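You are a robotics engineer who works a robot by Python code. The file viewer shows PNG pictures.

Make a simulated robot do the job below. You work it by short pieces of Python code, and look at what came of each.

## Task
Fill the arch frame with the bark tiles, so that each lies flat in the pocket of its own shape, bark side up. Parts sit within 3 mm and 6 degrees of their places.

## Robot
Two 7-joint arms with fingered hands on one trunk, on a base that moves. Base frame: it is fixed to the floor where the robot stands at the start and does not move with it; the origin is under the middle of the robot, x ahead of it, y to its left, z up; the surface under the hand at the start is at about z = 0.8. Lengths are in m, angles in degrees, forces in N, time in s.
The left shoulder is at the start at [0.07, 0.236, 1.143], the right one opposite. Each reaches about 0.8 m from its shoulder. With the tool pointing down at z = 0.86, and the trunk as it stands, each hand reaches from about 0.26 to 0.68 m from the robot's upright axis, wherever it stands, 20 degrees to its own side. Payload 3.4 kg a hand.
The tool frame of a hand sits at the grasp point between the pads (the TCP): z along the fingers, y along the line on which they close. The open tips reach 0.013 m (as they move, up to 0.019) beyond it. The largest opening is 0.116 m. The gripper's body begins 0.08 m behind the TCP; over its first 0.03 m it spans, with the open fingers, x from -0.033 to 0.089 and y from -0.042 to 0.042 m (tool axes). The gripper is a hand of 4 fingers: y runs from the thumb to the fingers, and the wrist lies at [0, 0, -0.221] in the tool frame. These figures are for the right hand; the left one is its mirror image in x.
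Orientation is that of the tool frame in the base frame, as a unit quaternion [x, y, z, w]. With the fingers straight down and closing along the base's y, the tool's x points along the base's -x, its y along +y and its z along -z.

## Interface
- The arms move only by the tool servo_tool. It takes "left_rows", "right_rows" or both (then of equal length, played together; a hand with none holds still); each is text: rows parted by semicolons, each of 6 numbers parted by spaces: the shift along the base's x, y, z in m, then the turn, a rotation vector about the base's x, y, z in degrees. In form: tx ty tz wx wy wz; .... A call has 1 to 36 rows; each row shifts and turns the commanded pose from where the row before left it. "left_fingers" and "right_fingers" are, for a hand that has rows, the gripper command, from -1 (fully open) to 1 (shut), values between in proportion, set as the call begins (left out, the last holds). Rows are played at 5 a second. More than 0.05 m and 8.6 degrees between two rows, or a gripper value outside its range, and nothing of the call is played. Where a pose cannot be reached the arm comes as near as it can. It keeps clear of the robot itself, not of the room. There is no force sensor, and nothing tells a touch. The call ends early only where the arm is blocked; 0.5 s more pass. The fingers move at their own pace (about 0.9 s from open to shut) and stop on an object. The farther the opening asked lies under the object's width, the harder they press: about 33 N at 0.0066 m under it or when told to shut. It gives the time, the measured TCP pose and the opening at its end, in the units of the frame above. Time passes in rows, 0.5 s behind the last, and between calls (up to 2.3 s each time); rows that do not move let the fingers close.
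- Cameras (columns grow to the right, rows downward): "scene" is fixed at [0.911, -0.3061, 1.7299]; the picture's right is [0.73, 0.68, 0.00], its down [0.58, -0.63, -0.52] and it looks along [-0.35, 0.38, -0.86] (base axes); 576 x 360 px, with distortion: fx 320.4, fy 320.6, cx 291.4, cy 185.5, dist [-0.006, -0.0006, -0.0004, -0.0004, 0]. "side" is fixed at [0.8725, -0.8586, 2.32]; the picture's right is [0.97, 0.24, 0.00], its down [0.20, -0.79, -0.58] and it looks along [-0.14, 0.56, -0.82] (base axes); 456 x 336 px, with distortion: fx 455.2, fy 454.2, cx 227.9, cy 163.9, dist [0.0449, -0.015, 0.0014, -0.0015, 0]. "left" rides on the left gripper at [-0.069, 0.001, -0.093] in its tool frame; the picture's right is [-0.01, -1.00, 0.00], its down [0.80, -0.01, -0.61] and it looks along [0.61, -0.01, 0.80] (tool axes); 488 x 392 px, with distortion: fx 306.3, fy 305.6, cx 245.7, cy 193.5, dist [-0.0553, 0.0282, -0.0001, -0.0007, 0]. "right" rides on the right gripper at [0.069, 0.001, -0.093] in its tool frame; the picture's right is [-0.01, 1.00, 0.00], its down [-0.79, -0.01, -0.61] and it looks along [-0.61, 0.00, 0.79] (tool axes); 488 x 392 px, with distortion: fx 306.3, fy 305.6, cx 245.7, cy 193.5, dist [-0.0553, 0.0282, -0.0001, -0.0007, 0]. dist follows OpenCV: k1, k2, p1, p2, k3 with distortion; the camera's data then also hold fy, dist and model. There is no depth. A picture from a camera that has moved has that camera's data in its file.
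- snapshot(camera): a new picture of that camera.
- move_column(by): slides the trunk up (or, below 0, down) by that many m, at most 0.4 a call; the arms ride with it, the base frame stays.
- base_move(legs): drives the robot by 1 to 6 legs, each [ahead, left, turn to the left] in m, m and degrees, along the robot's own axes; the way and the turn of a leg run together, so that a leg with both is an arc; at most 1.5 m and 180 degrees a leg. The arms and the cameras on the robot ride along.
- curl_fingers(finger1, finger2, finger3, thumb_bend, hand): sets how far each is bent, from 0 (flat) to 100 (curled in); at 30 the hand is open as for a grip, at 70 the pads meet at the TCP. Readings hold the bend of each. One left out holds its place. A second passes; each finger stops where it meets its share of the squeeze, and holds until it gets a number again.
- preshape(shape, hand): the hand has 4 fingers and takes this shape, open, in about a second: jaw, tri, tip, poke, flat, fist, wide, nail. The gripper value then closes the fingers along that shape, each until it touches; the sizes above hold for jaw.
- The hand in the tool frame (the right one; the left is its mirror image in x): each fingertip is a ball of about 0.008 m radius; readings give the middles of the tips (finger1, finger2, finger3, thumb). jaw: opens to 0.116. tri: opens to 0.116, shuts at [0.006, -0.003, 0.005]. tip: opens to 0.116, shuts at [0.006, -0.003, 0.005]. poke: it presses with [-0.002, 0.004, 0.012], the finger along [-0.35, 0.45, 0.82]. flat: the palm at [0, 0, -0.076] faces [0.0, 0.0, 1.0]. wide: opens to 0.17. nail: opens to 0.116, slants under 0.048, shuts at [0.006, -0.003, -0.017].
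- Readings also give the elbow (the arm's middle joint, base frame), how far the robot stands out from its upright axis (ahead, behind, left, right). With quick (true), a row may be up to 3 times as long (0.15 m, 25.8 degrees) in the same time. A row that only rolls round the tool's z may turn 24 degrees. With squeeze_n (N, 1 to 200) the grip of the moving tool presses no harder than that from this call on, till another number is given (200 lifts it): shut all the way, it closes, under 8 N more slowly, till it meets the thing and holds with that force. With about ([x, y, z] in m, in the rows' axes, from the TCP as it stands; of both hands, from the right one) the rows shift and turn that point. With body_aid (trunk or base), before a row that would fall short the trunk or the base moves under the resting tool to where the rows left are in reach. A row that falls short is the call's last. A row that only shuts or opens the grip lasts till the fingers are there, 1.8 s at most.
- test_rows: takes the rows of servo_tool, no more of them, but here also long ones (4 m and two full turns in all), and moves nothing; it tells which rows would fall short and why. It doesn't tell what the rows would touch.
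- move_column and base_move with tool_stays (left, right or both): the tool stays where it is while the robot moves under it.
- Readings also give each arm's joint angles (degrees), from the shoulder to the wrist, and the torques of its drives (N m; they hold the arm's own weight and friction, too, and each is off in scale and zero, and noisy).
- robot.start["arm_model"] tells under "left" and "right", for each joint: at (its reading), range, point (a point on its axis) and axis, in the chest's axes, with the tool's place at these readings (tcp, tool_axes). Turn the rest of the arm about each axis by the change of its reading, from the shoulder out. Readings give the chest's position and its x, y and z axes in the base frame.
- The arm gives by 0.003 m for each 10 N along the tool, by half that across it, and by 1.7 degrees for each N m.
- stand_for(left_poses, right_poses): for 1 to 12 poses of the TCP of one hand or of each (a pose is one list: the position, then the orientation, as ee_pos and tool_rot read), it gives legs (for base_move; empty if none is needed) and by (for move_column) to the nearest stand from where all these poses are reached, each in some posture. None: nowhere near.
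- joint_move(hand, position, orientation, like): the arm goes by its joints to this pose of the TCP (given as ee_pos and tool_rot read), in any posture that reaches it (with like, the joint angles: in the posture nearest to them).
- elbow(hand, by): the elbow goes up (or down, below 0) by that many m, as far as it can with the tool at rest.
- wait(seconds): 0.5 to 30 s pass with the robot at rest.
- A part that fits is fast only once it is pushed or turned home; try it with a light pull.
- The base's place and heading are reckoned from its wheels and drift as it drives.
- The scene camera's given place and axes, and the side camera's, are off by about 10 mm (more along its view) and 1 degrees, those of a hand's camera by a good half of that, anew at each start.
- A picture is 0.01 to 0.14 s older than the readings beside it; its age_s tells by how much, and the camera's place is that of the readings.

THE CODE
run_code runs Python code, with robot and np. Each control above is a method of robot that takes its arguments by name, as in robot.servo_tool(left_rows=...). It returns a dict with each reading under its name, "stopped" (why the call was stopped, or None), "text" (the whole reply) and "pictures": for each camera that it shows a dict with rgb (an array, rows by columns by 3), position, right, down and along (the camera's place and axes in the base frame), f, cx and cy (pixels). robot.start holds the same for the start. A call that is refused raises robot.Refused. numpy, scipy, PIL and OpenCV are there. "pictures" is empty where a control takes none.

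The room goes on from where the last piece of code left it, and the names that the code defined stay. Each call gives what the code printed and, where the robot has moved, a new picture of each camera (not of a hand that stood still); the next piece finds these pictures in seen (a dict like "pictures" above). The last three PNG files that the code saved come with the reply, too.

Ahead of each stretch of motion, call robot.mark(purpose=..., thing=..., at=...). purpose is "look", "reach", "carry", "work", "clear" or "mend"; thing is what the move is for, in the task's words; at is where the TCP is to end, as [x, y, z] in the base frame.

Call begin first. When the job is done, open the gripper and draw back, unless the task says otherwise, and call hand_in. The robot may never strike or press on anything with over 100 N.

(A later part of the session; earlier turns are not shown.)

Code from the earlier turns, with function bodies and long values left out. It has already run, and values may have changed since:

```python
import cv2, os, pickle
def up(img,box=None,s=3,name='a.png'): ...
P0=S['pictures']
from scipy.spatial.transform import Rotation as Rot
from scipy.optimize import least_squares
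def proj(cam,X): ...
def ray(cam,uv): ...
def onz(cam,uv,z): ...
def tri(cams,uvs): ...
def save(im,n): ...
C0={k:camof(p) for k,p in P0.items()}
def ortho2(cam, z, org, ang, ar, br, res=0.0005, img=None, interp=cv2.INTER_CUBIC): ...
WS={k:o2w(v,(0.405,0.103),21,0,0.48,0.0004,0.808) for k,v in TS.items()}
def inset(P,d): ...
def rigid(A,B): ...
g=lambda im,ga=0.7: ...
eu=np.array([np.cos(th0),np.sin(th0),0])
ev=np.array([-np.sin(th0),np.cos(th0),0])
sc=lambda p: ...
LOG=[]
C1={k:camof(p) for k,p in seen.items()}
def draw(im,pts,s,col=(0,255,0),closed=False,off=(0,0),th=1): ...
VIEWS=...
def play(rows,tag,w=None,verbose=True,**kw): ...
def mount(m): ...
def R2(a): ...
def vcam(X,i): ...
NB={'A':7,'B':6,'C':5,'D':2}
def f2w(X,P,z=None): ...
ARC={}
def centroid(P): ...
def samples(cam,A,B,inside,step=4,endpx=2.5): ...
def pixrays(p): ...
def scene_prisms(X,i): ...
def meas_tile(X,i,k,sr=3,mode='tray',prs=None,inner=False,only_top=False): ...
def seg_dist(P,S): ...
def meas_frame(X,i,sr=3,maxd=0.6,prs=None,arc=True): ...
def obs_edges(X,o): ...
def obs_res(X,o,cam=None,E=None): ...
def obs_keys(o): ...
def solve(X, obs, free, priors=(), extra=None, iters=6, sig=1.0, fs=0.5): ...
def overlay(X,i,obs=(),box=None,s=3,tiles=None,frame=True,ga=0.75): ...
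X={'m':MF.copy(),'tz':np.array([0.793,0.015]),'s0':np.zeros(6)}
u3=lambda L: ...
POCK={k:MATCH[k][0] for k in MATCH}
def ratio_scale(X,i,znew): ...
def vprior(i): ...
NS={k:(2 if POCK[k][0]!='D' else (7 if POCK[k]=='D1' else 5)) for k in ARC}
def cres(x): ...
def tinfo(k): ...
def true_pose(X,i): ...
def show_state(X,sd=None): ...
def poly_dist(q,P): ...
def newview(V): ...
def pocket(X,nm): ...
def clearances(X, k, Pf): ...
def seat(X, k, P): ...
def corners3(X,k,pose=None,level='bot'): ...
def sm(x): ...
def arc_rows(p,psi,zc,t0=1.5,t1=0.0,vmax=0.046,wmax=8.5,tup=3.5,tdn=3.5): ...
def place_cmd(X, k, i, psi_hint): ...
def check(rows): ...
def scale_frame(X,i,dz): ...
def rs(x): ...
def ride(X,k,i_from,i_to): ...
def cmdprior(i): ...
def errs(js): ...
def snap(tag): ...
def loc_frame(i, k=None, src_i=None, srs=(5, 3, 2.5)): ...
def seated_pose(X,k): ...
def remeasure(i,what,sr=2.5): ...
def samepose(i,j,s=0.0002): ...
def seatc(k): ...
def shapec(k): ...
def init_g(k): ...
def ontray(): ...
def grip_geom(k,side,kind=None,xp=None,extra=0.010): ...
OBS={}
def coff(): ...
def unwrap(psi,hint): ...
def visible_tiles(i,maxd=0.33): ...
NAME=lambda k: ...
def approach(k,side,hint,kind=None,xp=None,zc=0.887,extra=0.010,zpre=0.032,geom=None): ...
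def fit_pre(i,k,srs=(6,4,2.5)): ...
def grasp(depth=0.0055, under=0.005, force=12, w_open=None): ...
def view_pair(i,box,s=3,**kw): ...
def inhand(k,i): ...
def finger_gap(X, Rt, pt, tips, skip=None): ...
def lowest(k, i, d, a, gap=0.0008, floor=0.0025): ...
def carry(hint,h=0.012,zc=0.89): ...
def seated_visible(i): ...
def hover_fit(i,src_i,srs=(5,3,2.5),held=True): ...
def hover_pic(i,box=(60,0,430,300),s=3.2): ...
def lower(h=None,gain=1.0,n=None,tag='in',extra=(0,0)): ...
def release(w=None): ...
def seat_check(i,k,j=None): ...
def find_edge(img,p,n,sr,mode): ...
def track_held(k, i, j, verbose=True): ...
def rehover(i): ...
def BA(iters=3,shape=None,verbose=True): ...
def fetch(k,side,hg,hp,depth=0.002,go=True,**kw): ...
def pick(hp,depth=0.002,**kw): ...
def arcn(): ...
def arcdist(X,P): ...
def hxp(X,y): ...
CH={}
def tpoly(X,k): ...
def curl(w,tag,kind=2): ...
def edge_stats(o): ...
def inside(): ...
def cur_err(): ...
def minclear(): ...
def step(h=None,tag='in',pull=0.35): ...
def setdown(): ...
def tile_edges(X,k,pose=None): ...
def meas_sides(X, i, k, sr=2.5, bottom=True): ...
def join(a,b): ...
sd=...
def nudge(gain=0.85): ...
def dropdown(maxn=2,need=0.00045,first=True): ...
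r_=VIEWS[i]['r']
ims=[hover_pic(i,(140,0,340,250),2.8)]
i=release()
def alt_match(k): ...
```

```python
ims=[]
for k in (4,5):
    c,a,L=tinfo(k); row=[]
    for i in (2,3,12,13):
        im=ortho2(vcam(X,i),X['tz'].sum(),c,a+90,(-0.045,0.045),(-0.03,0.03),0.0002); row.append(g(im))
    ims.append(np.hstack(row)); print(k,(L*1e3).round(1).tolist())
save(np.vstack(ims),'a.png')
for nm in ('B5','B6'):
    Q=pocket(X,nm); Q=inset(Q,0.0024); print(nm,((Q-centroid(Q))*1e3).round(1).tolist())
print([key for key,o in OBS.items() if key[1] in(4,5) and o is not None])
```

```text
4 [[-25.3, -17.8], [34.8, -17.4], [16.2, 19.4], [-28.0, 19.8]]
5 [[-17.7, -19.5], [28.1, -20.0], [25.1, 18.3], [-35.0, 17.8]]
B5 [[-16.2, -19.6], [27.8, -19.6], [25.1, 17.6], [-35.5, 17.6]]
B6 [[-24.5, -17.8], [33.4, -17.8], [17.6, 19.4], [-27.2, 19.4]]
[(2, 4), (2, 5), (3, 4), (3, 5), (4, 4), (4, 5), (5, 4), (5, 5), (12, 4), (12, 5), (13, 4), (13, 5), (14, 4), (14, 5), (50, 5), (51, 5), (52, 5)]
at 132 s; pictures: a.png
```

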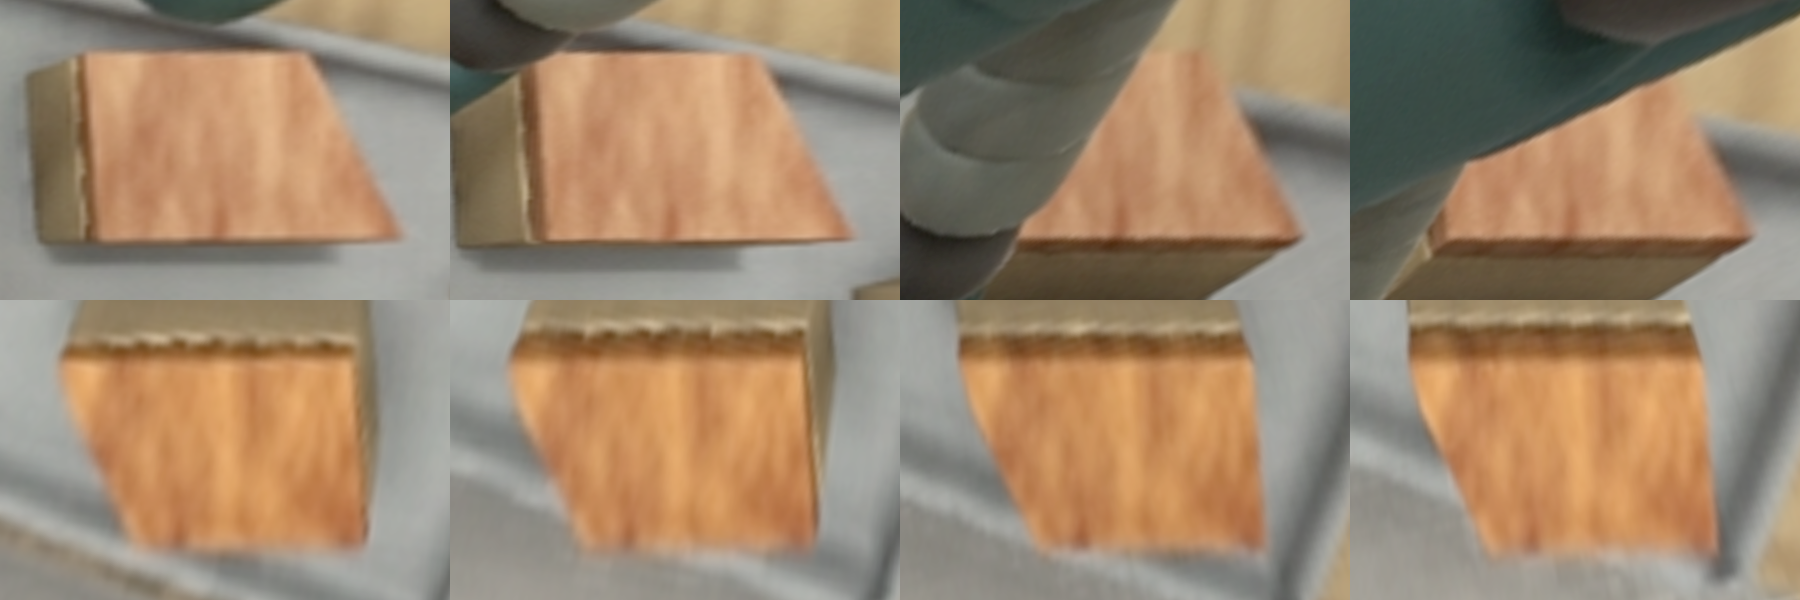

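```python
POCK[4],POCK[5]='B5','B6'; ARC[5]=ARC.pop(4); CH[5]=CH.pop(4); NS[5]=NS.pop(4)
for k in (4,5): X['t%d'%k]=np.roll(X['t%d'%k].reshape(-1,2),2,0).ravel().copy()
for rep in range(2):
    for (i,w) in list(OBS):
        if w in(4,5) and OBS[(i,w)] is not None: remeasure(i,[w])
    BA(2,verbose=False)
for k in (4,5): print(k,POCK[k],alt_match(k))
# lines along the wall: foot and top of the ledge, from picks in views 2 and 3 (3x pictures)
def uvz(P): return np.c_[P@eu,P@ev,P[:,2]].round(4)
print('foot v2',uvz(onz(vcam(X,2),u3([(400,843),(800,888),(1090,921)]),0.8035)))
print('foot v3',uvz(onz(vcam(X,3),u3([(880,1066),(1030,1072)]),0.8035)))
for z in (0.88,0.9,0.92): print('top',z,uvz(onz(vcam(X,2),u3([(340,1037),(1020,1097)]),z)).tolist(),uvz(onz(vcam(X,0),u3([(400,1125),(1030,1018)]),z)).tolist(),uvz(onz(vcam(X,1),u3([(300,1005),(960,1150)]),z)).tolist())
for k in ontray():
    P=tpoly(X,k); c=centroid(P); print(k,POCK[k],'u,v',round(c@eu[:2],3),round(c@ev[:2],3),'umax',(P@eu[:2]).max().round(3))
def onu(cam,p,u):
    d=ray(cam,p); t=(u-cam['c']@eu)/(d@eu); return cam['c']+d*t[:,None]
print('box back corners',uvz(onu(C0['side'],[sd((1180,738)),sd((1205,660))],0.90)),'front',uvz(onu(C0['side'],[sd((1102,742)),sd((1070,850)),sd((1100,830)),sd((1062,908))],0.84)))
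save(np.hstack([g(VIEWS[j]['cam']['rgb']) for j in (43,50,18)]),'a.png')
up(g(seen['scene']['rgb']),(230,280,420,360),6,'b.png')
```

```text
4 B5 [(np.float64(0.39), 'B5'), (np.float64(1.39), 'B6'), (np.float64(2.34), 'C3')]
5 B6 [(np.float64(0.56), 'B6'), (np.float64(1.19), 'B5'), (np.float64(2.45), 'A7')]
foot v2 [[ 0.8531 -0.2051  0.8035]
 [ 0.8513 -0.044   0.8035]
 [ 0.8525  0.0863  0.8035]]
foot v3 [[ 0.8515 -0.0311  0.8035]
 [ 0.8485  0.0234  0.8035]]
top 0.88 [[0.8537, -0.2036, 0.88], [0.8537, 0.0345, 0.88]] [[0.913, -0.7328, 0.88], [0.9281, -0.2355, 0.88]] [[0.9464, 0.2068, 0.88], [0.8972, 0.7377, 0.88]]
top 0.9 [[0.8091, -0.1943, 0.9], [0.8092, 0.0107, 0.9]] [[0.8715, -0.6969, 0.9], [0.8856, -0.2326, 0.9]] [[0.9033, 0.202, 0.9], [0.8574, 0.6977, 0.9]]
top 0.92 [[0.7646, -0.185, 0.92], [0.7646, -0.0132, 0.92]] [[0.8301, -0.661, 0.92], [0.8432, -0.2297, 0.92]] [[0.8602, 0.1973, 0.92], [0.8175, 0.6577, 0.92]]
4 B5 u,v 0.692 -0.075 umax 0.73
5 B6 u,v 0.787 -0.105 umax 0.812
7 B3 u,v 0.538 -0.219 umax 0.565
11 D2 u,v 0.556 -0.298 umax 0.616
12 D1 u,v 0.565 -0.359 umax 0.623
13 B2 u,v 0.732 -0.257 umax 0.765
14 C2 u,v 0.797 -0.242 umax 0.816
17 A4 u,v 0.686 -0.381 umax 0.716
18 C3 u,v 0.782 -0.379 umax 0.803
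19 A6 u,v 0.709 -0.46 umax 0.729
20 B4 u,v 0.805 -0.456 umax 0.825
Traceback (most recent call last):
  File "code75", line 18, in <module>
    print('box back corners',uvz(onu(C0['side'],[sd((1180,738)),sd((1205,660))],0.90)),'front',uvz(onu(C0['side'],[sd((1102,742)),sd((1070,850)),sd((1100,830)),sd((1062,908))],0.84)))
                                                 ~~^^^^^^^^^^^^
TypeError: 'numpy.ndarray' object is not callable
at 132 s; pictures: none, as the robot has not moved
```

```python
sdp=lambda p:(p[0]/3.5-.36,p[1]/3.5-.36)
print('box back corners',uvz(onu(C0['side'],[sdp((1180,738)),sdp((1205,660))],0.90)).tolist(),'front',uvz(onu(C0['side'],[sdp((1102,742)),sdp((1070,850)),sdp((1100,830)),sdp((1062,908))],0.84)).tolist())
X_,e=tri([C0['side'],C0['scene']],[sdp((1068,850)),(364,356)]); print('box corner',uvz(X_[None]),e)
cam=mount(X['m'])
ims=[]
for j in (57,59):
    im=cv2.resize(g(VIEWS[j]['cam']['rgb'],0.55),None,fx=2,fy=2,interpolation=cv2.INTER_CUBIC)
    for y in np.arange(0.02,0.061,0.01):
        for s_ in (1,-1): draw(im,proj(cam,np.array([[0.019,s_*y,z] for z in np.linspace(0.01,-0.06,20)])),2,(255,0,0) if abs(y-0.04)<1e-6 else (255,255,0))
    for z in (0,-0.02,-0.04,-0.06): draw(im,proj(cam,np.array([[0.019,y,z] for y in np.linspace(-0.06,0.06,30)])),2,(0,255,255))
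    ims.append(im[150:650])
save(np.hstack(ims),'c.png')
save(np.hstack([g(VIEWS[j]['cam']['rgb']) for j in (43,50,18)]),'a.png')
up(g(seen['scene']['rgb']),(230,280,420,360),5,'b.png')
```

```text
box back corners [[0.9, -0.5029, 1.1568], [0.9, -0.4953, 1.2667]] front [[0.84, -0.4894, 1.1386], [0.84, -0.4932, 0.9373], [0.84, -0.5335, 1.0614], [0.84, -0.5132, 0.8484]]
box corner [[ 0.8472 -0.514   0.9775]] [np.float64(0.01878790368611636), np.float64(0.018787903686116426)]
at 132 s; pictures: c.png, a.png, b.png
```

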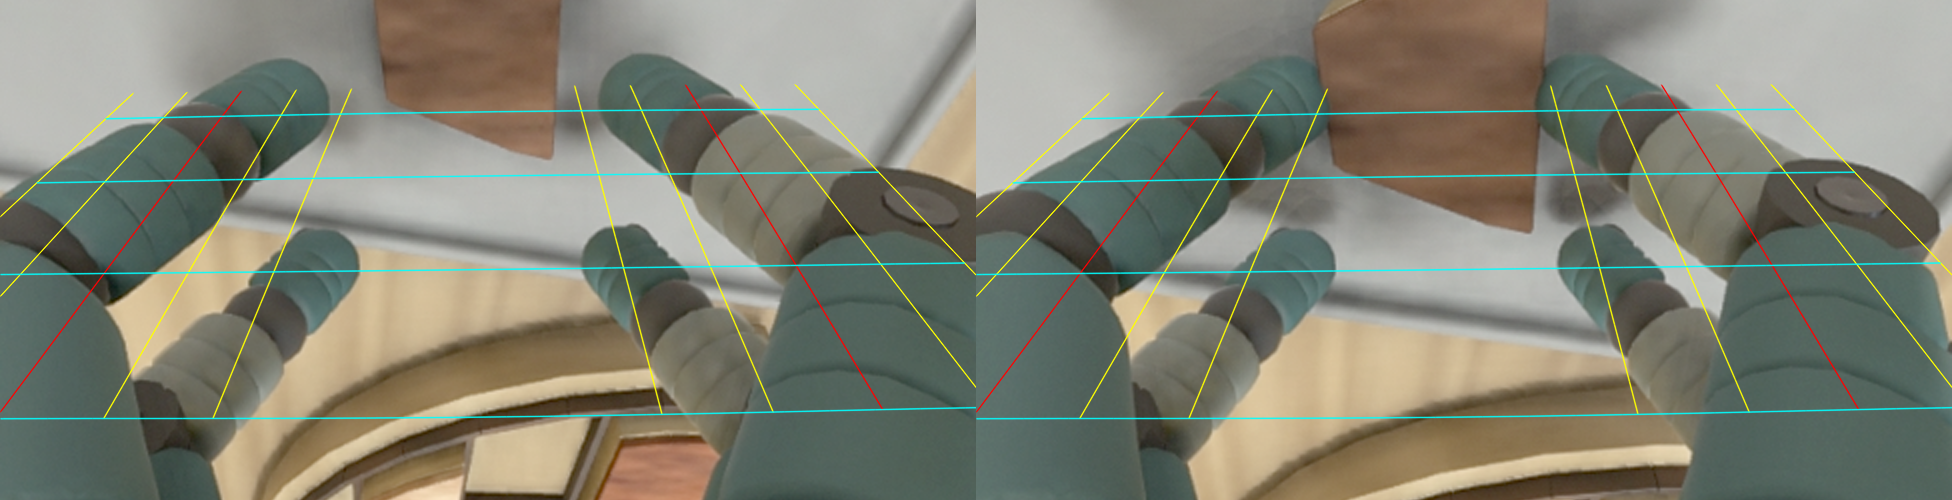

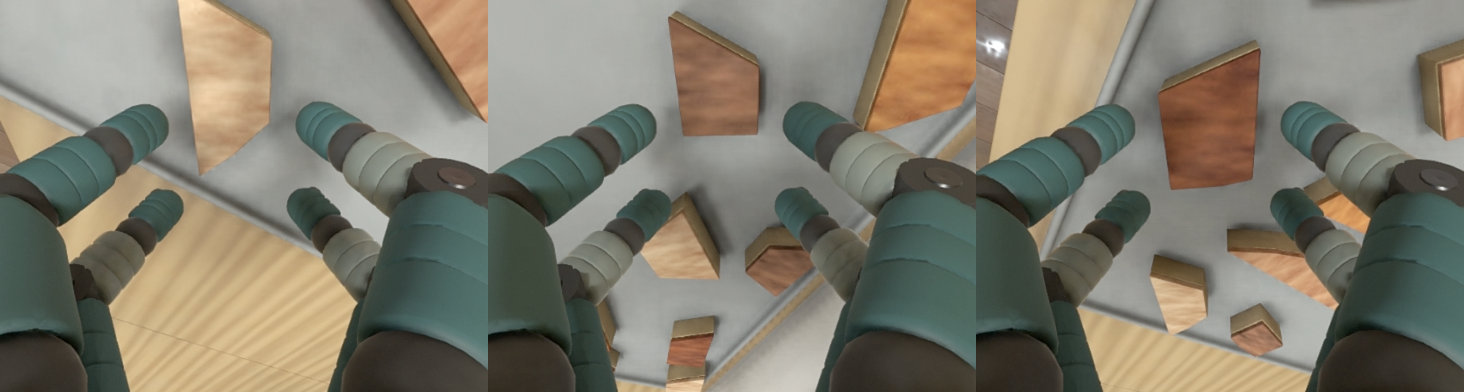

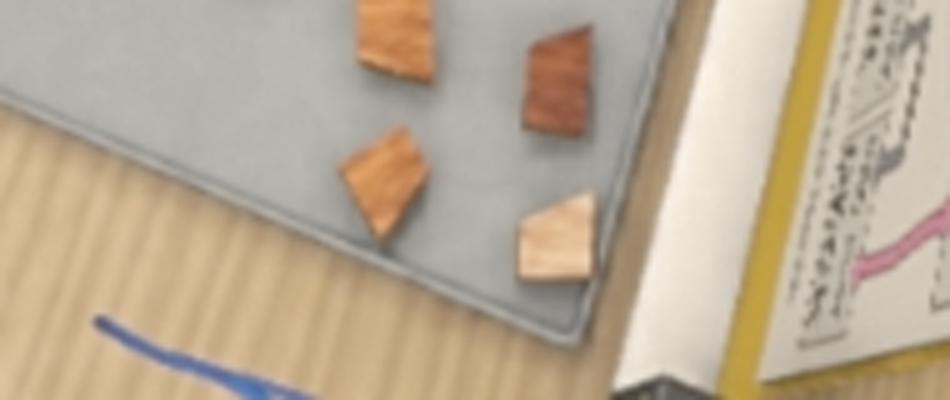

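```python
def fitcam(cam,W,U):
    def mk(x): return dict(cam,R=Rot.from_rotvec(x[3:]).as_matrix()@cam['R'],c=cam['c']+x[:3])
    s=least_squares(lambda x:np.r_[(proj(mk(x),W)-U).ravel()/0.6,x[:3]/0.012,x[3:]/0.02],np.zeros(6),loss='soft_l1'); print(s.x.round(4),np.abs(proj(mk(s.x),W)-U).mean()); return mk(s.x)
zt=X['tz'].sum(); Wc=np.array([np.r_[X['t%d'%k].reshape(-1,2).mean(0),zt] for k in range(1,21)])
Us=np.array([proj(C0['scene'],WS[k]).mean(0) for k in range(1,21)])
fr=lambda p:f2w(X,np.array(p,float),0.007); A1,A7=pocket(X,'A1'),pocket(X,'A7')
CS=fitcam(C0['scene'],np.vstack([Wc,fr([A1[0],A7[1]])]),np.vstack([Us,np.array([(433,85),(323,343)])/4-0.375+[190,70]]))
sidep={1:(647,627),2:(702,624),3:(786,629),4:(857,580),5:(940,595),6:(657,697),7:(735,700),8:(815,678),9:(884,637),10:(653,778),13:(918,711),14:(973,695),15:(712,893),16:(794,892),17:(893,817),18:(982,805),20:(1019,872)}
CD=fitcam(C0['side'],np.vstack([Wc[[k-1 for k in sidep]],fr([A7[1]])]),np.array([sdp(p) for p in list(sidep.values())+[(605,558)]]))
for n_,a,b in [('blue loop',sdp((878,938)),(249.5,344)),('poster low left',sdp((1040,462)),sc((1178,520))),('poster top left',sdp((1080,290)),sc((1338,282))),('board corner',sdp((1205,660)),sc((1237,988))),('box corner a',sdp((1068,850)),(362.5,355)),('box corner b',sdp((1102,742)),(362.5,355))]:
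    P_,e=tri([CD,CS],[a,b]); print(n_,uvz(P_[None]),np.round(e,4))
for u_ in (0.81,0.82,0.83,0.84): print(u_,'side',uvz(onu(CD,[sdp((1102,742)),sdp((1090,790)),sdp((1068,850)),sdp((1060,872)),sdp((1100,830)),sdp((1065,908))],u_))[:,1:].round(3).tolist(),'scene',uvz(onu(CS,[(362.5,355),(354,360)],u_))[:,1:].round(3).tolist())
print('ledge top (scene)',[uvz(onz(CS,[sc((1000,955)),sc((1060,950)),sc((1105,570)),sc((1152,570))],z))[:,0].tolist() for z in (0.8035,0.88,0.91)])
print('shelf',[uvz(onz(vcam(X,0),[(171,43),(268,0)],z))[:,:2].tolist() for z in (0.03,0.1,0.2)],[uvz(onz(C1['left'],np.array([(893,215),(1220,550)])/5+[244,0],z))[:,:2].tolist() for z in (0.03,0.1,0.2)])
print('counter edge',uvz(onz(vcam(X,0),[(95,99),(300,5)],0.8035))[:,:2].tolist())
print('base outline',((onz(C1['left'],np.array([(300,395),(600,398),(740,460),(790,560),(150,560),(140,800),(190,460)])/5+[244,0],0.14)[:,:2]-[-0.032,0])@R2(np.radians(54.3))).round(3).tolist())
up(g(P0['side']['rgb']),(235,170,380,336),7,'a.png')
```

```text
[-0.0117 -0.0027  0.0112  0.0003  0.0004 -0.0078] 0.20271571673818106
[-0.0013 -0.0109 -0.0036 -0.0089  0.0017 -0.0019] 0.4773320708345115
blue loop [[ 0.6285 -0.5882  1.0238]] [0.0039 0.0039]
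poster low left [[ 0.887  -0.0672  0.9995]] [0.0003 0.0003]
poster top left [[ 0.809  -0.3158  1.5043]] [0.0073 0.0073]
board corner [[ 0.8809 -0.521   1.3115]] [0.003 0.003]
box corner a [[ 0.8344 -0.5144  0.986 ]] [0.0143 0.0143]
box corner b [[ 0.8041 -0.5498  1.2528]] [0.0022 0.0022]
0.81 side [[-0.534, 1.224], [-0.538, 1.152], [-0.532, 1.028], [-0.529, 0.978], [-0.574, 1.152], [-0.558, 0.964]] scene [[-0.548, 1.229], [-0.551, 1.161]]
0.82 side [[-0.515, 1.188], [-0.519, 1.115], [-0.512, 0.987], [-0.51, 0.935], [-0.556, 1.114], [-0.54, 0.92]] scene [[-0.54, 1.166], [-0.544, 1.09]]
0.83 side [[-0.495, 1.153], [-0.5, 1.077], [-0.493, 0.945], [-0.49, 0.891], [-0.538, 1.076], [-0.521, 0.877]] scene [[-0.532, 1.103], [-0.536, 1.018]]
0.84 side [[-0.476, 1.118], [-0.481, 1.039], [-0.474, 0.903], [-0.471, 0.848], [-0.52, 1.038], [-0.503, 0.833]] scene [[-0.524, 1.04], [-0.529, 0.947]]
ledge top (scene) [[0.8547, 0.9065, 0.86, 0.9117], [0.8444, 0.892, 0.8493, 0.8968], [0.8404, 0.8864, 0.8451, 0.891]]
shelf [[[0.4052, -0.5136], [0.4103, -0.1579]], [[0.3981, -0.4941], [0.4028, -0.1599]], [[0.388, -0.4661], [0.3923, -0.1629]]] [[[0.4165, -0.0717], [0.4097, -0.5151]], [[0.4065, -0.0328], [0.4001, -0.4502]], [[0.3922, 0.0227], [0.3863, -0.3575]]]
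counter edge [[0.347, -0.4204], [0.3455, -0.1502]]
base outline [[0.224, 0.124], [0.225, -0.088], [0.183, -0.2], [0.108, -0.26], [0.101, 0.221], [-0.107, 0.216], [0.177, 0.197]]
at 132 s; pictures: a.png
```

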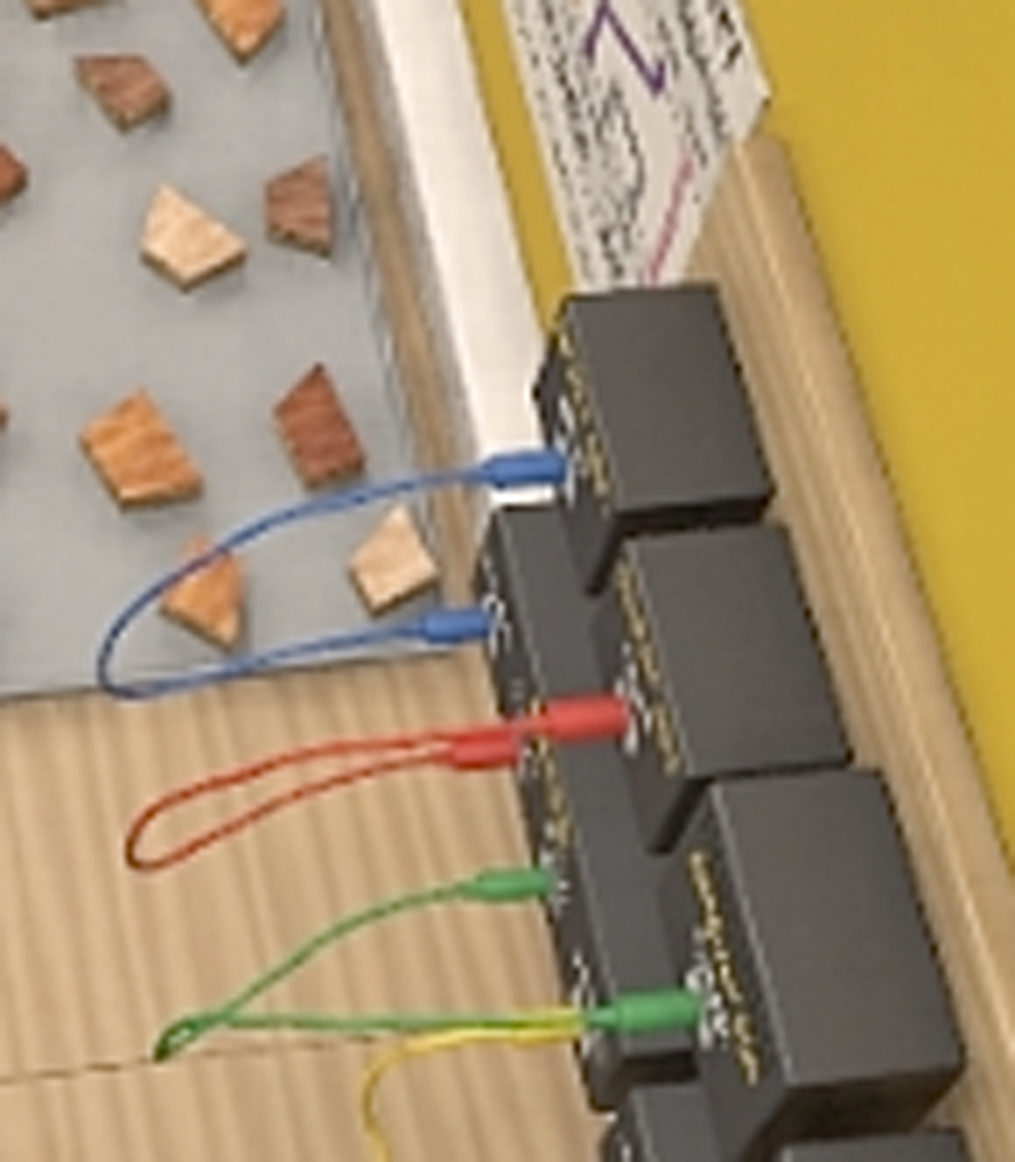

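```python
import inspect
import dis
def mini(f,ind=0):
    # rough decompiler: rebuilds expressions from the bytecode
    co=f.__code__ if hasattr(f,'__code__') else f
    st=[];out=[];kw=None
    pop=lambda: st.pop() if st else '?'
    for ins in dis.get_instructions(co):
        n=ins.opname;a=ins.argval
        if ins.is_jump_target: out.append('L%d:'%ins.offset)
        if n in('RESUME','NOP','COPY_FREE_VARS','MAKE_CELL','PUSH_NULL','TO_BOOL','GET_ITER','EXTENDED_ARG','END_FOR','RETURN_GENERATOR'): continue
        if n=='LOAD_CONST': st.append(repr(a) if not hasattr(a,'co_code') else '<'+mini(a).replace('\n','; ')+'>')
        elif n in('LOAD_FAST','LOAD_GLOBAL','LOAD_DEREF','LOAD_NAME','LOAD_FAST_CHECK','LOAD_CLOSURE','LOAD_FAST_AND_CLEAR'): st.append(a)
        elif n=='LOAD_FAST_LOAD_FAST': st+=list(a)
        elif n=='LOAD_ATTR': st.append(pop()+'.'+a)
        elif n=='BINARY_OP': b=pop();st.append('('+pop()+ins.argrepr+b+')')
        elif n=='COMPARE_OP': b=pop();st.append('('+pop()+ins.argrepr+b+')')
        elif n=='IS_OP': b=pop();st.append('('+pop()+(' is not ' if a else ' is ')+b+')')
        elif n=='CONTAINS_OP': b=pop();st.append('('+pop()+(' not in ' if a else ' in ')+b+')')
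        elif n=='BINARY_SUBSCR': b=pop();st.append(pop()+'['+b+']')
        elif n=='BINARY_SLICE': c=pop();b=pop();st.append(pop()+'['+b+':'+c+']')
        elif n=='UNARY_NEGATIVE': st.append('-'+pop())
        elif n=='UNARY_NOT': st.append('not '+pop())
        elif n in('BUILD_TUPLE','BUILD_LIST','BUILD_SLICE','BUILD_SET'): xs=[pop() for _ in range(a)][::-1]; st.append({'BUILD_TUPLE':'(%s)','BUILD_LIST':'[%s]','BUILD_SLICE':'sl(%s)','BUILD_SET':'{%s}'}[n]%','.join(xs))
        elif n=='BUILD_MAP': xs=[pop() for _ in range(2*a)][::-1]; st.append('{%s}'%','.join(xs))
        elif n=='BUILD_CONST_KEY_MAP': k=pop(); xs=[pop() for _ in range(a)][::-1]; st.append('{%s:%s}'%(k,','.join(xs)))
        elif n=='CALL': xs=[pop() for _ in range(a)][::-1]; st.append(pop()+'('+','.join(xs)+')')
        elif n=='CALL_KW': k=pop(); xs=[pop() for _ in range(a)][::-1]; st.append(pop()+'('+','.join(xs)+' kw'+k+')')
        elif n=='CALL_FUNCTION_EX': xs=[pop() for _ in range(1+(a&1))][::-1]; st.append(pop()+'(*'+',**'.join(xs)+')')
        elif n in('LIST_EXTEND','DICT_MERGE','DICT_UPDATE','LIST_APPEND'): b=pop(); st.append(pop()+'+'+b)
        elif n in('STORE_FAST','STORE_DEREF','STORE_GLOBAL','STORE_NAME'): out.append(a+'='+pop())
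        elif n=='STORE_FAST_STORE_FAST': out.append(a[0]+'='+pop()); out.append(a[1]+'='+pop())
        elif n=='STORE_FAST_LOAD_FAST': out.append(a[0]+'='+pop()); st.append(a[1])
        elif n=='STORE_SUBSCR': k=pop();o=pop(); out.append(o+'['+k+']='+pop())
        elif n=='UNPACK_SEQUENCE': b=pop(); st+=[b+'#%d'%j for j in range(a)][::-1]
        elif n=='POP_TOP': out.append(pop())
        elif n=='RETURN_VALUE': out.append('return '+pop())
        elif n=='RETURN_CONST': out.append('return '+repr(a))
        elif n.startswith('POP_JUMP'): out.append(n[9:]+' '+pop()+' ->L%d'%a)
        elif n.startswith('JUMP'): out.append('->L%d'%a)
        elif n=='FOR_ITER': st.append('next('+(st[-1] if st else '?')+')')
        elif n=='COPY': st.append(st[-a] if len(st)>=a else '?')
        elif n=='SWAP':
            if len(st)>=a: st[-1],st[-a]=st[-a],st[-1]
        elif n=='MAKE_FUNCTION': pass
        elif n=='SET_FUNCTION_ATTRIBUTE': b=pop();pop();st.append(b)
        else: out.append(n)
    return '\n'.join(out)
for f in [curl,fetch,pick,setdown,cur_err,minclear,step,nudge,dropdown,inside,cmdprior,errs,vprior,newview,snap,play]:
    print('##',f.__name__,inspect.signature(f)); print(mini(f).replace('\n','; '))
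```

```text
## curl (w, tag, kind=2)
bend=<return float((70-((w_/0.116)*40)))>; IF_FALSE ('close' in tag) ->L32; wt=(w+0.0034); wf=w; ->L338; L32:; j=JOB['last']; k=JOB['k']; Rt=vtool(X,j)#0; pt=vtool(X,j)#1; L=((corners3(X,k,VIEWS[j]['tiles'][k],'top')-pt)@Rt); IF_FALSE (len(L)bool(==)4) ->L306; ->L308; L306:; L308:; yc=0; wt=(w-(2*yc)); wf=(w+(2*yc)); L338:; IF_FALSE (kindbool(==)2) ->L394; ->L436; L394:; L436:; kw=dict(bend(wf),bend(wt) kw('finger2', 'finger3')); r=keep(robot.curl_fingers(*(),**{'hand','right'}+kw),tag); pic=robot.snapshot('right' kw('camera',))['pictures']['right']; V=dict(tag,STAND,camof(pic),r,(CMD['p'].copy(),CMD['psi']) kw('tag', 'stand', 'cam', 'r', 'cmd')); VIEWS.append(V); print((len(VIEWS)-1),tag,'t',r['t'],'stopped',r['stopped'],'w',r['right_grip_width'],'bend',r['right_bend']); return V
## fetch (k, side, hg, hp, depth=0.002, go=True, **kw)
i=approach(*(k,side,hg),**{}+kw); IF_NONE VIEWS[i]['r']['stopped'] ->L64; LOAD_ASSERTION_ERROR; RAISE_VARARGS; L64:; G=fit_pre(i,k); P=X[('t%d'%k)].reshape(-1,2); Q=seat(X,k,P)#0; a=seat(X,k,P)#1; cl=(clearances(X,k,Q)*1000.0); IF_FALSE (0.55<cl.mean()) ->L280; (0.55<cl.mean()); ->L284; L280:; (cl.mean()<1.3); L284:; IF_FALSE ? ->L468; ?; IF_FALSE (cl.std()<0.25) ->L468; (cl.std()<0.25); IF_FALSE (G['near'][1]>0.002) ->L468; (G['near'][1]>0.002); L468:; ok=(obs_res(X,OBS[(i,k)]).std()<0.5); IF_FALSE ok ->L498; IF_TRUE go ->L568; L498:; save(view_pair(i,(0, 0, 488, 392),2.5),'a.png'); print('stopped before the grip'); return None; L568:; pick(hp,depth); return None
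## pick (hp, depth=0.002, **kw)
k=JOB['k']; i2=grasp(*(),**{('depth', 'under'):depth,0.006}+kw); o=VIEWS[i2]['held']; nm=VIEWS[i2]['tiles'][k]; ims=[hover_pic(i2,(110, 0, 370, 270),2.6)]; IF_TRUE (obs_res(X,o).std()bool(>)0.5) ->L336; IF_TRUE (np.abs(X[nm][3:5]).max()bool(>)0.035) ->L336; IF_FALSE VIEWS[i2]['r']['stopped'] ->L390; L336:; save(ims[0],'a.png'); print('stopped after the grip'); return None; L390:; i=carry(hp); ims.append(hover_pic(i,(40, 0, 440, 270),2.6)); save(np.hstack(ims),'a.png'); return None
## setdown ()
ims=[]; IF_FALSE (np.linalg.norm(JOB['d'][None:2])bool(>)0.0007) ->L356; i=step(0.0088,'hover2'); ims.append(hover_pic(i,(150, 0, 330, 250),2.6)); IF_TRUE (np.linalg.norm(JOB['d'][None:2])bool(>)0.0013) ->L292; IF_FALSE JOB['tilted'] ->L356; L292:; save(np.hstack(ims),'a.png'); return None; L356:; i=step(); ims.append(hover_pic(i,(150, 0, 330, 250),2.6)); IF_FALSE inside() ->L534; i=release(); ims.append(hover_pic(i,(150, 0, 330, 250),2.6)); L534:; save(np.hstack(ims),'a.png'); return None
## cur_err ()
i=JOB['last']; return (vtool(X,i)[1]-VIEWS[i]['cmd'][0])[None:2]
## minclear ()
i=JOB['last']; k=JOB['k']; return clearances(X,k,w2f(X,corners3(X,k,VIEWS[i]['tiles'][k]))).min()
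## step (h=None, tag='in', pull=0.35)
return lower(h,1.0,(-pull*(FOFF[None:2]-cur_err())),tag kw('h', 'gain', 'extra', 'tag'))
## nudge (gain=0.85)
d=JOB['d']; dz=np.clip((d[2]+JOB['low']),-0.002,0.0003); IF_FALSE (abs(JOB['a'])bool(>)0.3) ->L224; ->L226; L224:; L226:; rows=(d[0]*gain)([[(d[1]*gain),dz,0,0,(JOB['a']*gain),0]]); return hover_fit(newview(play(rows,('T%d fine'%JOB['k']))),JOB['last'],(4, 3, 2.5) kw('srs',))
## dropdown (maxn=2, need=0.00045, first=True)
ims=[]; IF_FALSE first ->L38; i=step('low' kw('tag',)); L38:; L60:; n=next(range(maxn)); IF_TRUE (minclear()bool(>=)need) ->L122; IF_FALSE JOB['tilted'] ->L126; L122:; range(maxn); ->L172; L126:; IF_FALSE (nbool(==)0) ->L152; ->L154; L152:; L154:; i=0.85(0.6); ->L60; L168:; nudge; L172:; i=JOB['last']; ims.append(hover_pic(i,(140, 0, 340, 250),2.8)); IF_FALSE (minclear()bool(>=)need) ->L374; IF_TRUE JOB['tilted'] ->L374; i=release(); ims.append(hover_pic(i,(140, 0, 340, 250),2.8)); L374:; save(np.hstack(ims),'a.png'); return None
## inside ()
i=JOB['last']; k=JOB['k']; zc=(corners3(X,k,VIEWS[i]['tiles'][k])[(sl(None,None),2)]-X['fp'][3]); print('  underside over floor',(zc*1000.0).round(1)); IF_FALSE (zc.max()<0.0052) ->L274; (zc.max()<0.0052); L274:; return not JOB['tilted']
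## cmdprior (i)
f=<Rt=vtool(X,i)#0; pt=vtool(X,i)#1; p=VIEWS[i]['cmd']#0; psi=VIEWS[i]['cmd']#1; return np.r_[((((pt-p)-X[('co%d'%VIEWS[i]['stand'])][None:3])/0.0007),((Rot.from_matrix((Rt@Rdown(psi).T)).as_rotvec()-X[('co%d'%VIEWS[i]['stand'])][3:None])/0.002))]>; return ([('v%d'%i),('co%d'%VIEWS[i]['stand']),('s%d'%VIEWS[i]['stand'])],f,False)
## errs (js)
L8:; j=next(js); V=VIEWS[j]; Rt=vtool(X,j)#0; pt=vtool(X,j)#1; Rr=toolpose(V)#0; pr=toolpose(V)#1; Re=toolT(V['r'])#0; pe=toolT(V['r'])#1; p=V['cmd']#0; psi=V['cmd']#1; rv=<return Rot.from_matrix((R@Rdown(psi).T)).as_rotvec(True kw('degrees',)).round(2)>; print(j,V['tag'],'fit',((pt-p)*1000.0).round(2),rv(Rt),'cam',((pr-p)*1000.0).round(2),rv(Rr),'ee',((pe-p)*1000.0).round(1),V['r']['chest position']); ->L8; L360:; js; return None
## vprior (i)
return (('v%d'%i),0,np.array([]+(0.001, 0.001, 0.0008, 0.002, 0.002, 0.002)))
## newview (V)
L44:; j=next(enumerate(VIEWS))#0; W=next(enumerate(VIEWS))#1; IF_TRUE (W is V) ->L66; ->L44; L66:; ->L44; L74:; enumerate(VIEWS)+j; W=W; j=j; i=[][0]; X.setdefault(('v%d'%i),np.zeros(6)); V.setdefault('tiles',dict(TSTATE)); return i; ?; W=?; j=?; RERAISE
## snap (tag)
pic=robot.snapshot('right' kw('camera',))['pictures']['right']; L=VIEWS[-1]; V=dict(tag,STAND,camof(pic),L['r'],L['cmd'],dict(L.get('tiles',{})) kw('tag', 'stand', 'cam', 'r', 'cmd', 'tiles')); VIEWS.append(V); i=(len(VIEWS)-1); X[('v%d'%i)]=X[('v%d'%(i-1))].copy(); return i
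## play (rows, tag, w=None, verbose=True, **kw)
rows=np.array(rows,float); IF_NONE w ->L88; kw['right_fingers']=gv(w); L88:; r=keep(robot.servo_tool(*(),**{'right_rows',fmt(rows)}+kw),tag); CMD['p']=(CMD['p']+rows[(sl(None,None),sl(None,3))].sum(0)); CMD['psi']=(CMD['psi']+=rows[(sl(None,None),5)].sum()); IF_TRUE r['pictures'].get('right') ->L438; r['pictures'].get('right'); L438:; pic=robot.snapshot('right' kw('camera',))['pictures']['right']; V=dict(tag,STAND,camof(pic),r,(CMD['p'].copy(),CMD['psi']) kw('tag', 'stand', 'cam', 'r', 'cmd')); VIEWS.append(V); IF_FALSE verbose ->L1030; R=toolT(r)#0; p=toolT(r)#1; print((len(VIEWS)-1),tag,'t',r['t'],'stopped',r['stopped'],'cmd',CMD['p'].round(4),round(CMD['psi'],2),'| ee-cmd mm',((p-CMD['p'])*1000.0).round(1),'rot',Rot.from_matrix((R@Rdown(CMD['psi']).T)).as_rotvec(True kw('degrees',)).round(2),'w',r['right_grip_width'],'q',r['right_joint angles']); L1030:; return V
at 132 s; pictures: none, as the robot has not moved
```

```python
print(CH, eu, ev)
for k in ontray():
    c,a,L=tinfo(k); print(k,POCK[k],'c',c.round(4),'uv',np.round([c@eu[:2],c@ev[:2]],3),'a %.1f'%a,(L*1e3).round(1).tolist())
r=VIEWS[-1]['r']; print({k:v for k,v in r.items() if k not in('pictures','text')})
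s=robot.snapshot(camera='scene')['pictures']['scene']; d=robot.snapshot(camera='side')['pictures']['side']
up(g(s['rgb']),None,2.4,'a.png'); up(g(d['rgb']),None,2.6,'b.png')
```

```text
{1: array([[0.52678357, 0.00189271]]), 2: array([[0.78465023, 0.00135127]]), 10: array([[0.63503353, 0.00168966]]), 11: array([[0.29706148, 0.00582373],
       [0.62011876, 0.00619791],
       [0.94020919, 0.00149594]]), 12: array([[0.13243239, 0.0064341 ],
       [0.35301783, 0.0124192 ],
       [0.57808013, 0.0133571 ],
       [0.80073263, 0.00922938]]), 15: array([[0.47321643, 0.00189271]]), 16: array([[0.36496647, 0.00168966]]), 5: array([[0.21534977, 0.00135127]])} [0.93358043 0.35836795 0.        ] [-0.35836795  0.93358043  0.        ]
4 B5 c [0.6727 0.1779] uv [ 0.692 -0.075] a -147.1 [[-16.7, -19.4], [27.9, -19.8], [25.4, 17.8], [-35.9, 17.4]]
5 B6 c [0.7727 0.1838] uv [ 0.787 -0.105] a -48.2 [[-25.0, -18.3], [33.6, -17.8], [17.6, 19.5], [-28.0, 20.0]]
7 B3 c [ 0.5807 -0.0113] uv [ 0.538 -0.219] a -107.0 [[-32.8, -17.5], [28.3, -17.6], [23.7, 19.9], [-18.8, 19.7]]
11 D2 c [ 0.6256 -0.0791] uv [ 0.556 -0.298] a 24.5 [[-44.7, -14.2], [59.9, -14.2], [-25.7, 24.3]]
12 D1 c [ 0.6567 -0.1329] uv [ 0.565 -0.359] a 13.1 [[-72.4, -17.2], [35.4, -17.2], [54.7, 22.1]]
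13 B2 c [0.7754 0.0222] uv [ 0.732 -0.257] a -26.7 [[-14.4, -21.1], [16.5, -20.8], [30.4, 16.6], [-31.9, 16.9]]
14 C2 c [0.831  0.0595] uv [ 0.797 -0.242] a 103.9 [[-26.7, -14.7], [29.5, -15.0], [11.6, 18.9], [-15.4, 18.6]]
17 A4 c [ 0.7772 -0.1097] uv [ 0.686 -0.381] a -47.4 [[-22.9, -21.9], [20.1, -22.0], [32.1, 19.6], [-29.7, 19.4]]
18 C3 c [ 0.8654 -0.0733] uv [ 0.782 -0.379] a -56.4 [[-17.6, -17.5], [26.2, -17.7], [26.5, 15.9], [-34.4, 15.7]]
19 A6 c [ 0.8265 -0.1751] uv [ 0.709 -0.46 ] a -15.9 [[-17.4, -18.9], [24.7, -18.7], [9.0, 21.8], [-17.4, 22.1]]
20 B4 c [ 0.9147 -0.1377] uv [ 0.805 -0.456] a 123.1 [[-15.4, -17.4], [29.0, -17.6], [5.9, 20.5], [-21.8, 20.3]]
{'stopped': None, 't': 132.2, 'left_ee_pos': [-0.0221, 0.5823, 1.1287], 'left_tool_rot': [-0.456, 0.89, 0.0, -0.001], 'left_grip_width': 0.1162, 'left_shape': 'jaw', 'left_bend': [30.0, 30.0, 30.0, 30.0], 'left_fingertips': [[-0.0192, 0.0661, 0.0058], [0.0194, 0.0661, 0.0051], [0.0192, -0.0666, 0.0048], [-0.0195, -0.0663, 0.0047]], 'left_joint angles': [114.8, 56.8, -86.5, 84.9, -77.7, 115.0, -58.8], 'left_joint torques': [10.57, -3.23, 5.66, -1.07, 0.01, -0.05, -0.09], 'left_elbow': [-0.2616, 0.4477, 1.2163], 'right_ee_pos': [0.3126, 0.4529, 0.8579], 'right_tool_rot': [0.841, -0.541, 0.002, 0.001], 'right_grip_width': 0.0495, 'right_shape': 'fingers', 'right_bend': [53.0, 54.0, 54.0, 53.0], 'right_fingertips': [[0.0191, 0.033, 0.0043], [-0.0193, 0.031, 0.005], [-0.0188, -0.0312, 0.0047], [0.0193, -0.0313, 0.0045]], 'right_joint angles': [81.6, 2.7, -87.6, 50.6, 82.1, -86.2, -102.3], 'right_joint torques': [18.94, -1.38, 7.54, -0.67, -0.09, 0.02, 0.1], 'right_elbow': [0.347, 0.1498, 1.1037], 'trunk travel left (down, up)': [-0.65, 0.29], 'robot x, y, heading': [-0.0319, 0.0003, 54.3], 'stands out': [0.638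, 0.263, 0.514, 0.293], 'chest position': [-0.0302, 0.003, 1.1439], 'chest axes': [[0.5847, 0.8112, -0.0033], [-0.8112, 0.5847, -0.0013], [0.0009, 0.0034, 1.0]]}
at 132 s; pictures: a.png, b.png
```

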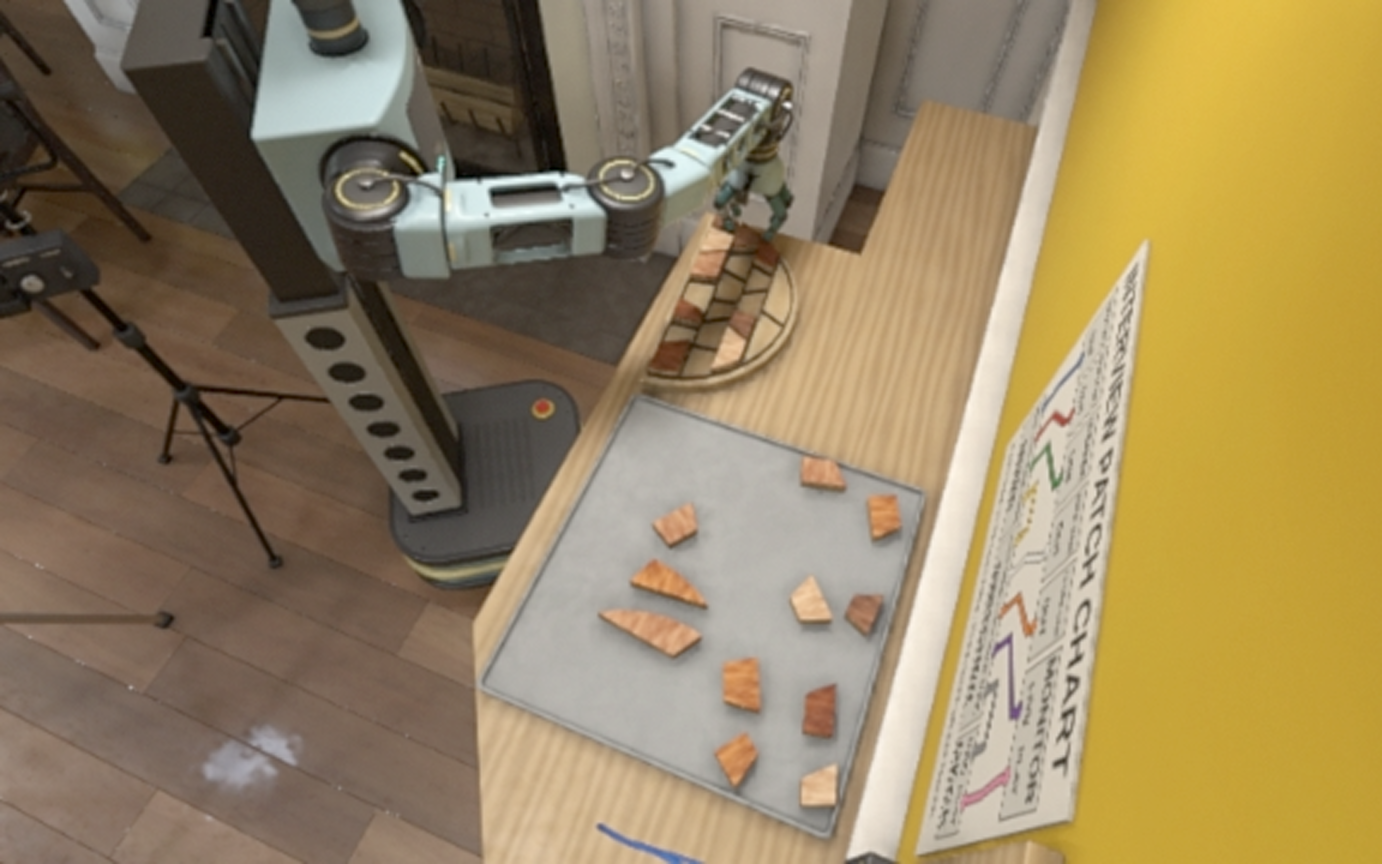

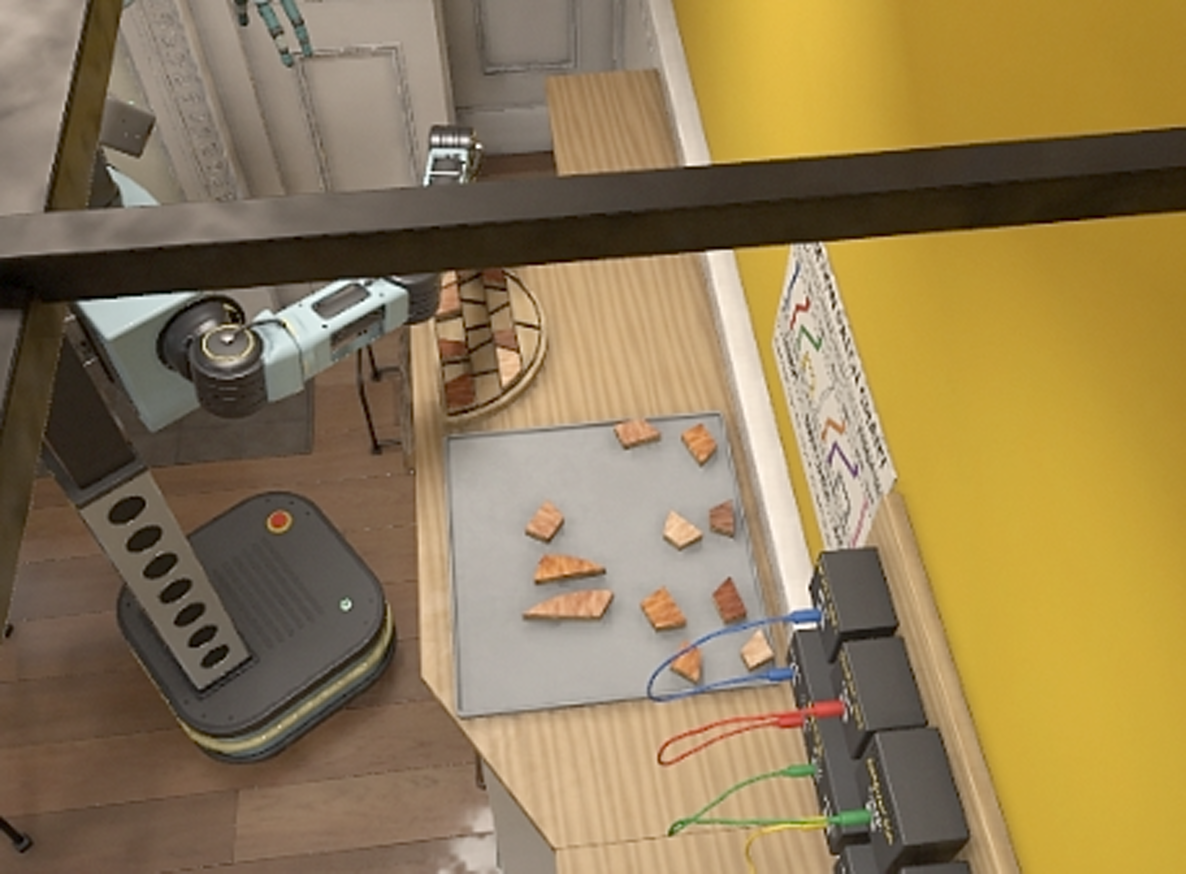

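```python
for t,r in LOG:
    if 'base' in t or 'stand' in t or t==LOG[0][0]: print(t,r['t'],r['robot x, y, heading'],r['text'][:300].replace('\n',' '))
print([t for t,_ in LOG][:8])
for nm,p in dict(foot1=(277,565),foot2=(165,462),foot3=(163,622),leg=(330,400),hub=(185,390)).items():
    print(nm,onz(CS,np.array(p)/2.4-0.3,0.0).round(3))
def outline(x,y,hd,hs=0.25,rc=0.11):
    a=np.radians(np.linspace(0,90,8)); q=np.c_[np.cos(a),np.sin(a)]*rc+(hs-rc)
    P=np.vstack([q@R2(np.pi/2*j).T for j in range(4)]); return P@R2(np.radians(hd)).T+[x,y]
im=cv2.resize(g(s['rgb']),None,fx=2.4,fy=2.4,interpolation=cv2.INTER_CUBIC)
for (x,y,hd),col in (((-0.032,0,54.3),(0,255,0)),((0.116,-0.191,81),(255,0,0))):
    for z in (0.0,0.2):
        P=outline(x,y,hd); draw(im,proj(CS,np.c_[P,np.full(len(P),z)]),2.4,col,closed=True)
save(im,'a.png')
im=cv2.resize(g(d['rgb']),None,fx=2.6,fy=2.6,interpolation=cv2.INTER_CUBIC)
for (x,y,hd),col in (((-0.032,0,54.3),(0,255,0)),((0.116,-0.191,81),(255,0,0))):
    for z in (0.0,0.2):
        P=outline(x,y,hd); draw(im,proj(CD,np.c_[P,np.full(len(P),z)]),2.6,col,closed=True)
save(im,'b.png')
print(robot.start['arm_model']['right'])
```

```text
preshape 0.9 [0.0008, -0.0014, 0.3] t: 0.9 left_ee_pos: [0.4789, 0.3327, 1.1304] left_tool_rot: [0.0, 1.0, 0.0, -0.001] left_grip_width: 0.1162 left_shape: jaw left_bend: [30.0, 30.0, 30.0, 30.0] left_fingertips: [[-0.0192, 0.0661, 0.0058], [0.0194, 0.0661, 0.0051], [0.0192, -0.0666, 0.0048], [-0.0195, -0.0663, 0.0047]] left_joint ang
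base1 3.8 [-0.032, 0.0003, 54.3] t: 3.8 left_ee_pos: [-0.021, 0.5814, 1.1289] left_tool_rot: [-0.456, 0.89, 0.0, -0.001] left_grip_width: 0.1162 left_shape: jaw left_bend: [30.0, 30.0, 30.0, 30.0] left_fingertips: [[-0.0192, 0.0661, 0.0058], [0.0194, 0.0661, 0.0051], [0.0192, -0.0666, 0.0048], [-0.0195, -0.0663, 0.0047]] left_joint
Traceback (most recent call last):
  File "code88", line 2, in <module>
    if 'base' in t or 'stand' in t or t==LOG[0][0]: print(t,r['t'],r['robot x, y, heading'],r['text'][:300].replace('\n',' '))
                                                            ~^^^^^
KeyError: 't'
at 132 s; pictures: none, as the robot has not moved
```

```python
print([t for t,_ in LOG][:8])
for nm,p in dict(foot1=(277,565),foot2=(165,462),foot3=(163,622),leg=(330,400),hub=(185,390)).items():
    print(nm,onz(CS,np.array(p)/2.4-0.3,0.0).round(3))
def outline(x,y,hd,hs=0.25,rc=0.11):
    a=np.radians(np.linspace(0,90,8)); q=np.c_[np.cos(a),np.sin(a)]*rc+(hs-rc)
    P=np.vstack([q@R2(np.pi/2*j).T for j in range(4)]); return P@R2(np.radians(hd)).T+[x,y]
sp=robot.snapshot(camera='scene')['pictures']['scene']; dp=robot.snapshot(camera='side')['pictures']['side']
for cam,pic,sc_,nm in ((CS,sp,2.4,'a.png'),(CD,dp,2.6,'b.png')):
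    im=cv2.resize(g(pic['rgb']),None,fx=sc_,fy=sc_,interpolation=cv2.INTER_CUBIC)
    for (x,y,hd),col in (((-0.032,0,54.3),(0,255,0)),((0.116,-0.191,81),(255,0,0))):
        for z in (0.0,0.2):
            P=outline(x,y,hd); draw(im,proj(cam,np.c_[P,np.full(len(P),z)]),sc_,col,closed=True)
    save(im,nm)
print(robot.start['arm_model']['right'])
```

```text
['preshape', 'tipshape', 'base1', 'base1seen', 'T3 high', 'T3 pre', 'T3 down', 'T3 close']
foot1 [[-0.35  -0.477  0.   ]]
foot2 [[-0.824 -0.519  0.   ]]
foot3 [[-0.421 -0.736  0.   ]]
leg [[-0.672 -0.113 -0.   ]]
hub [[-1.001 -0.367  0.   ]]
{'at': [94.79, 28.15, -65.0, 103.83, 101.41, -115.2, -10.84], 'range': [[-66.0, 170.0], [-23.0, 147.0], [-147.0, 147.0], [2.0, 144.0], [-164.0, 164.0], [-115.0, 115.0], [-172.0, 172.0]], 'point': [[0.0667, -0.1701, 0.0001], [0.0667, -0.237, 0.0001], [0.1388, -0.2757, 0.0063], [0.3182, -0.3432, 0.034], [0.3616, -0.2645, 0.0807], [0.3963, -0.0812, 0.1689], [0.3966, -0.0812, 0.1139]], 'axis': [[0.0, -1.0, -0.0008], [0.0864, 0.0008, -0.9963], [0.8785, -0.4718, 0.0758], [-0.2769, -0.3734, 0.8854], [0.1681, 0.8883, 0.4273], [0.9822, -0.188, 0.0045], [0.0047, 0.0008, -1.0]], 'slides': [False, False, False, False, False, False, False], 'tcp': [0.3974, -0.081, -0.0525], 'tool_axes': [[-1.0, 0.0, -0.0047], [0.0, 1.0, 0.0008], [0.0047, 0.0008, -1.0]]}
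at 132 s; pictures: a.png, b.png
```

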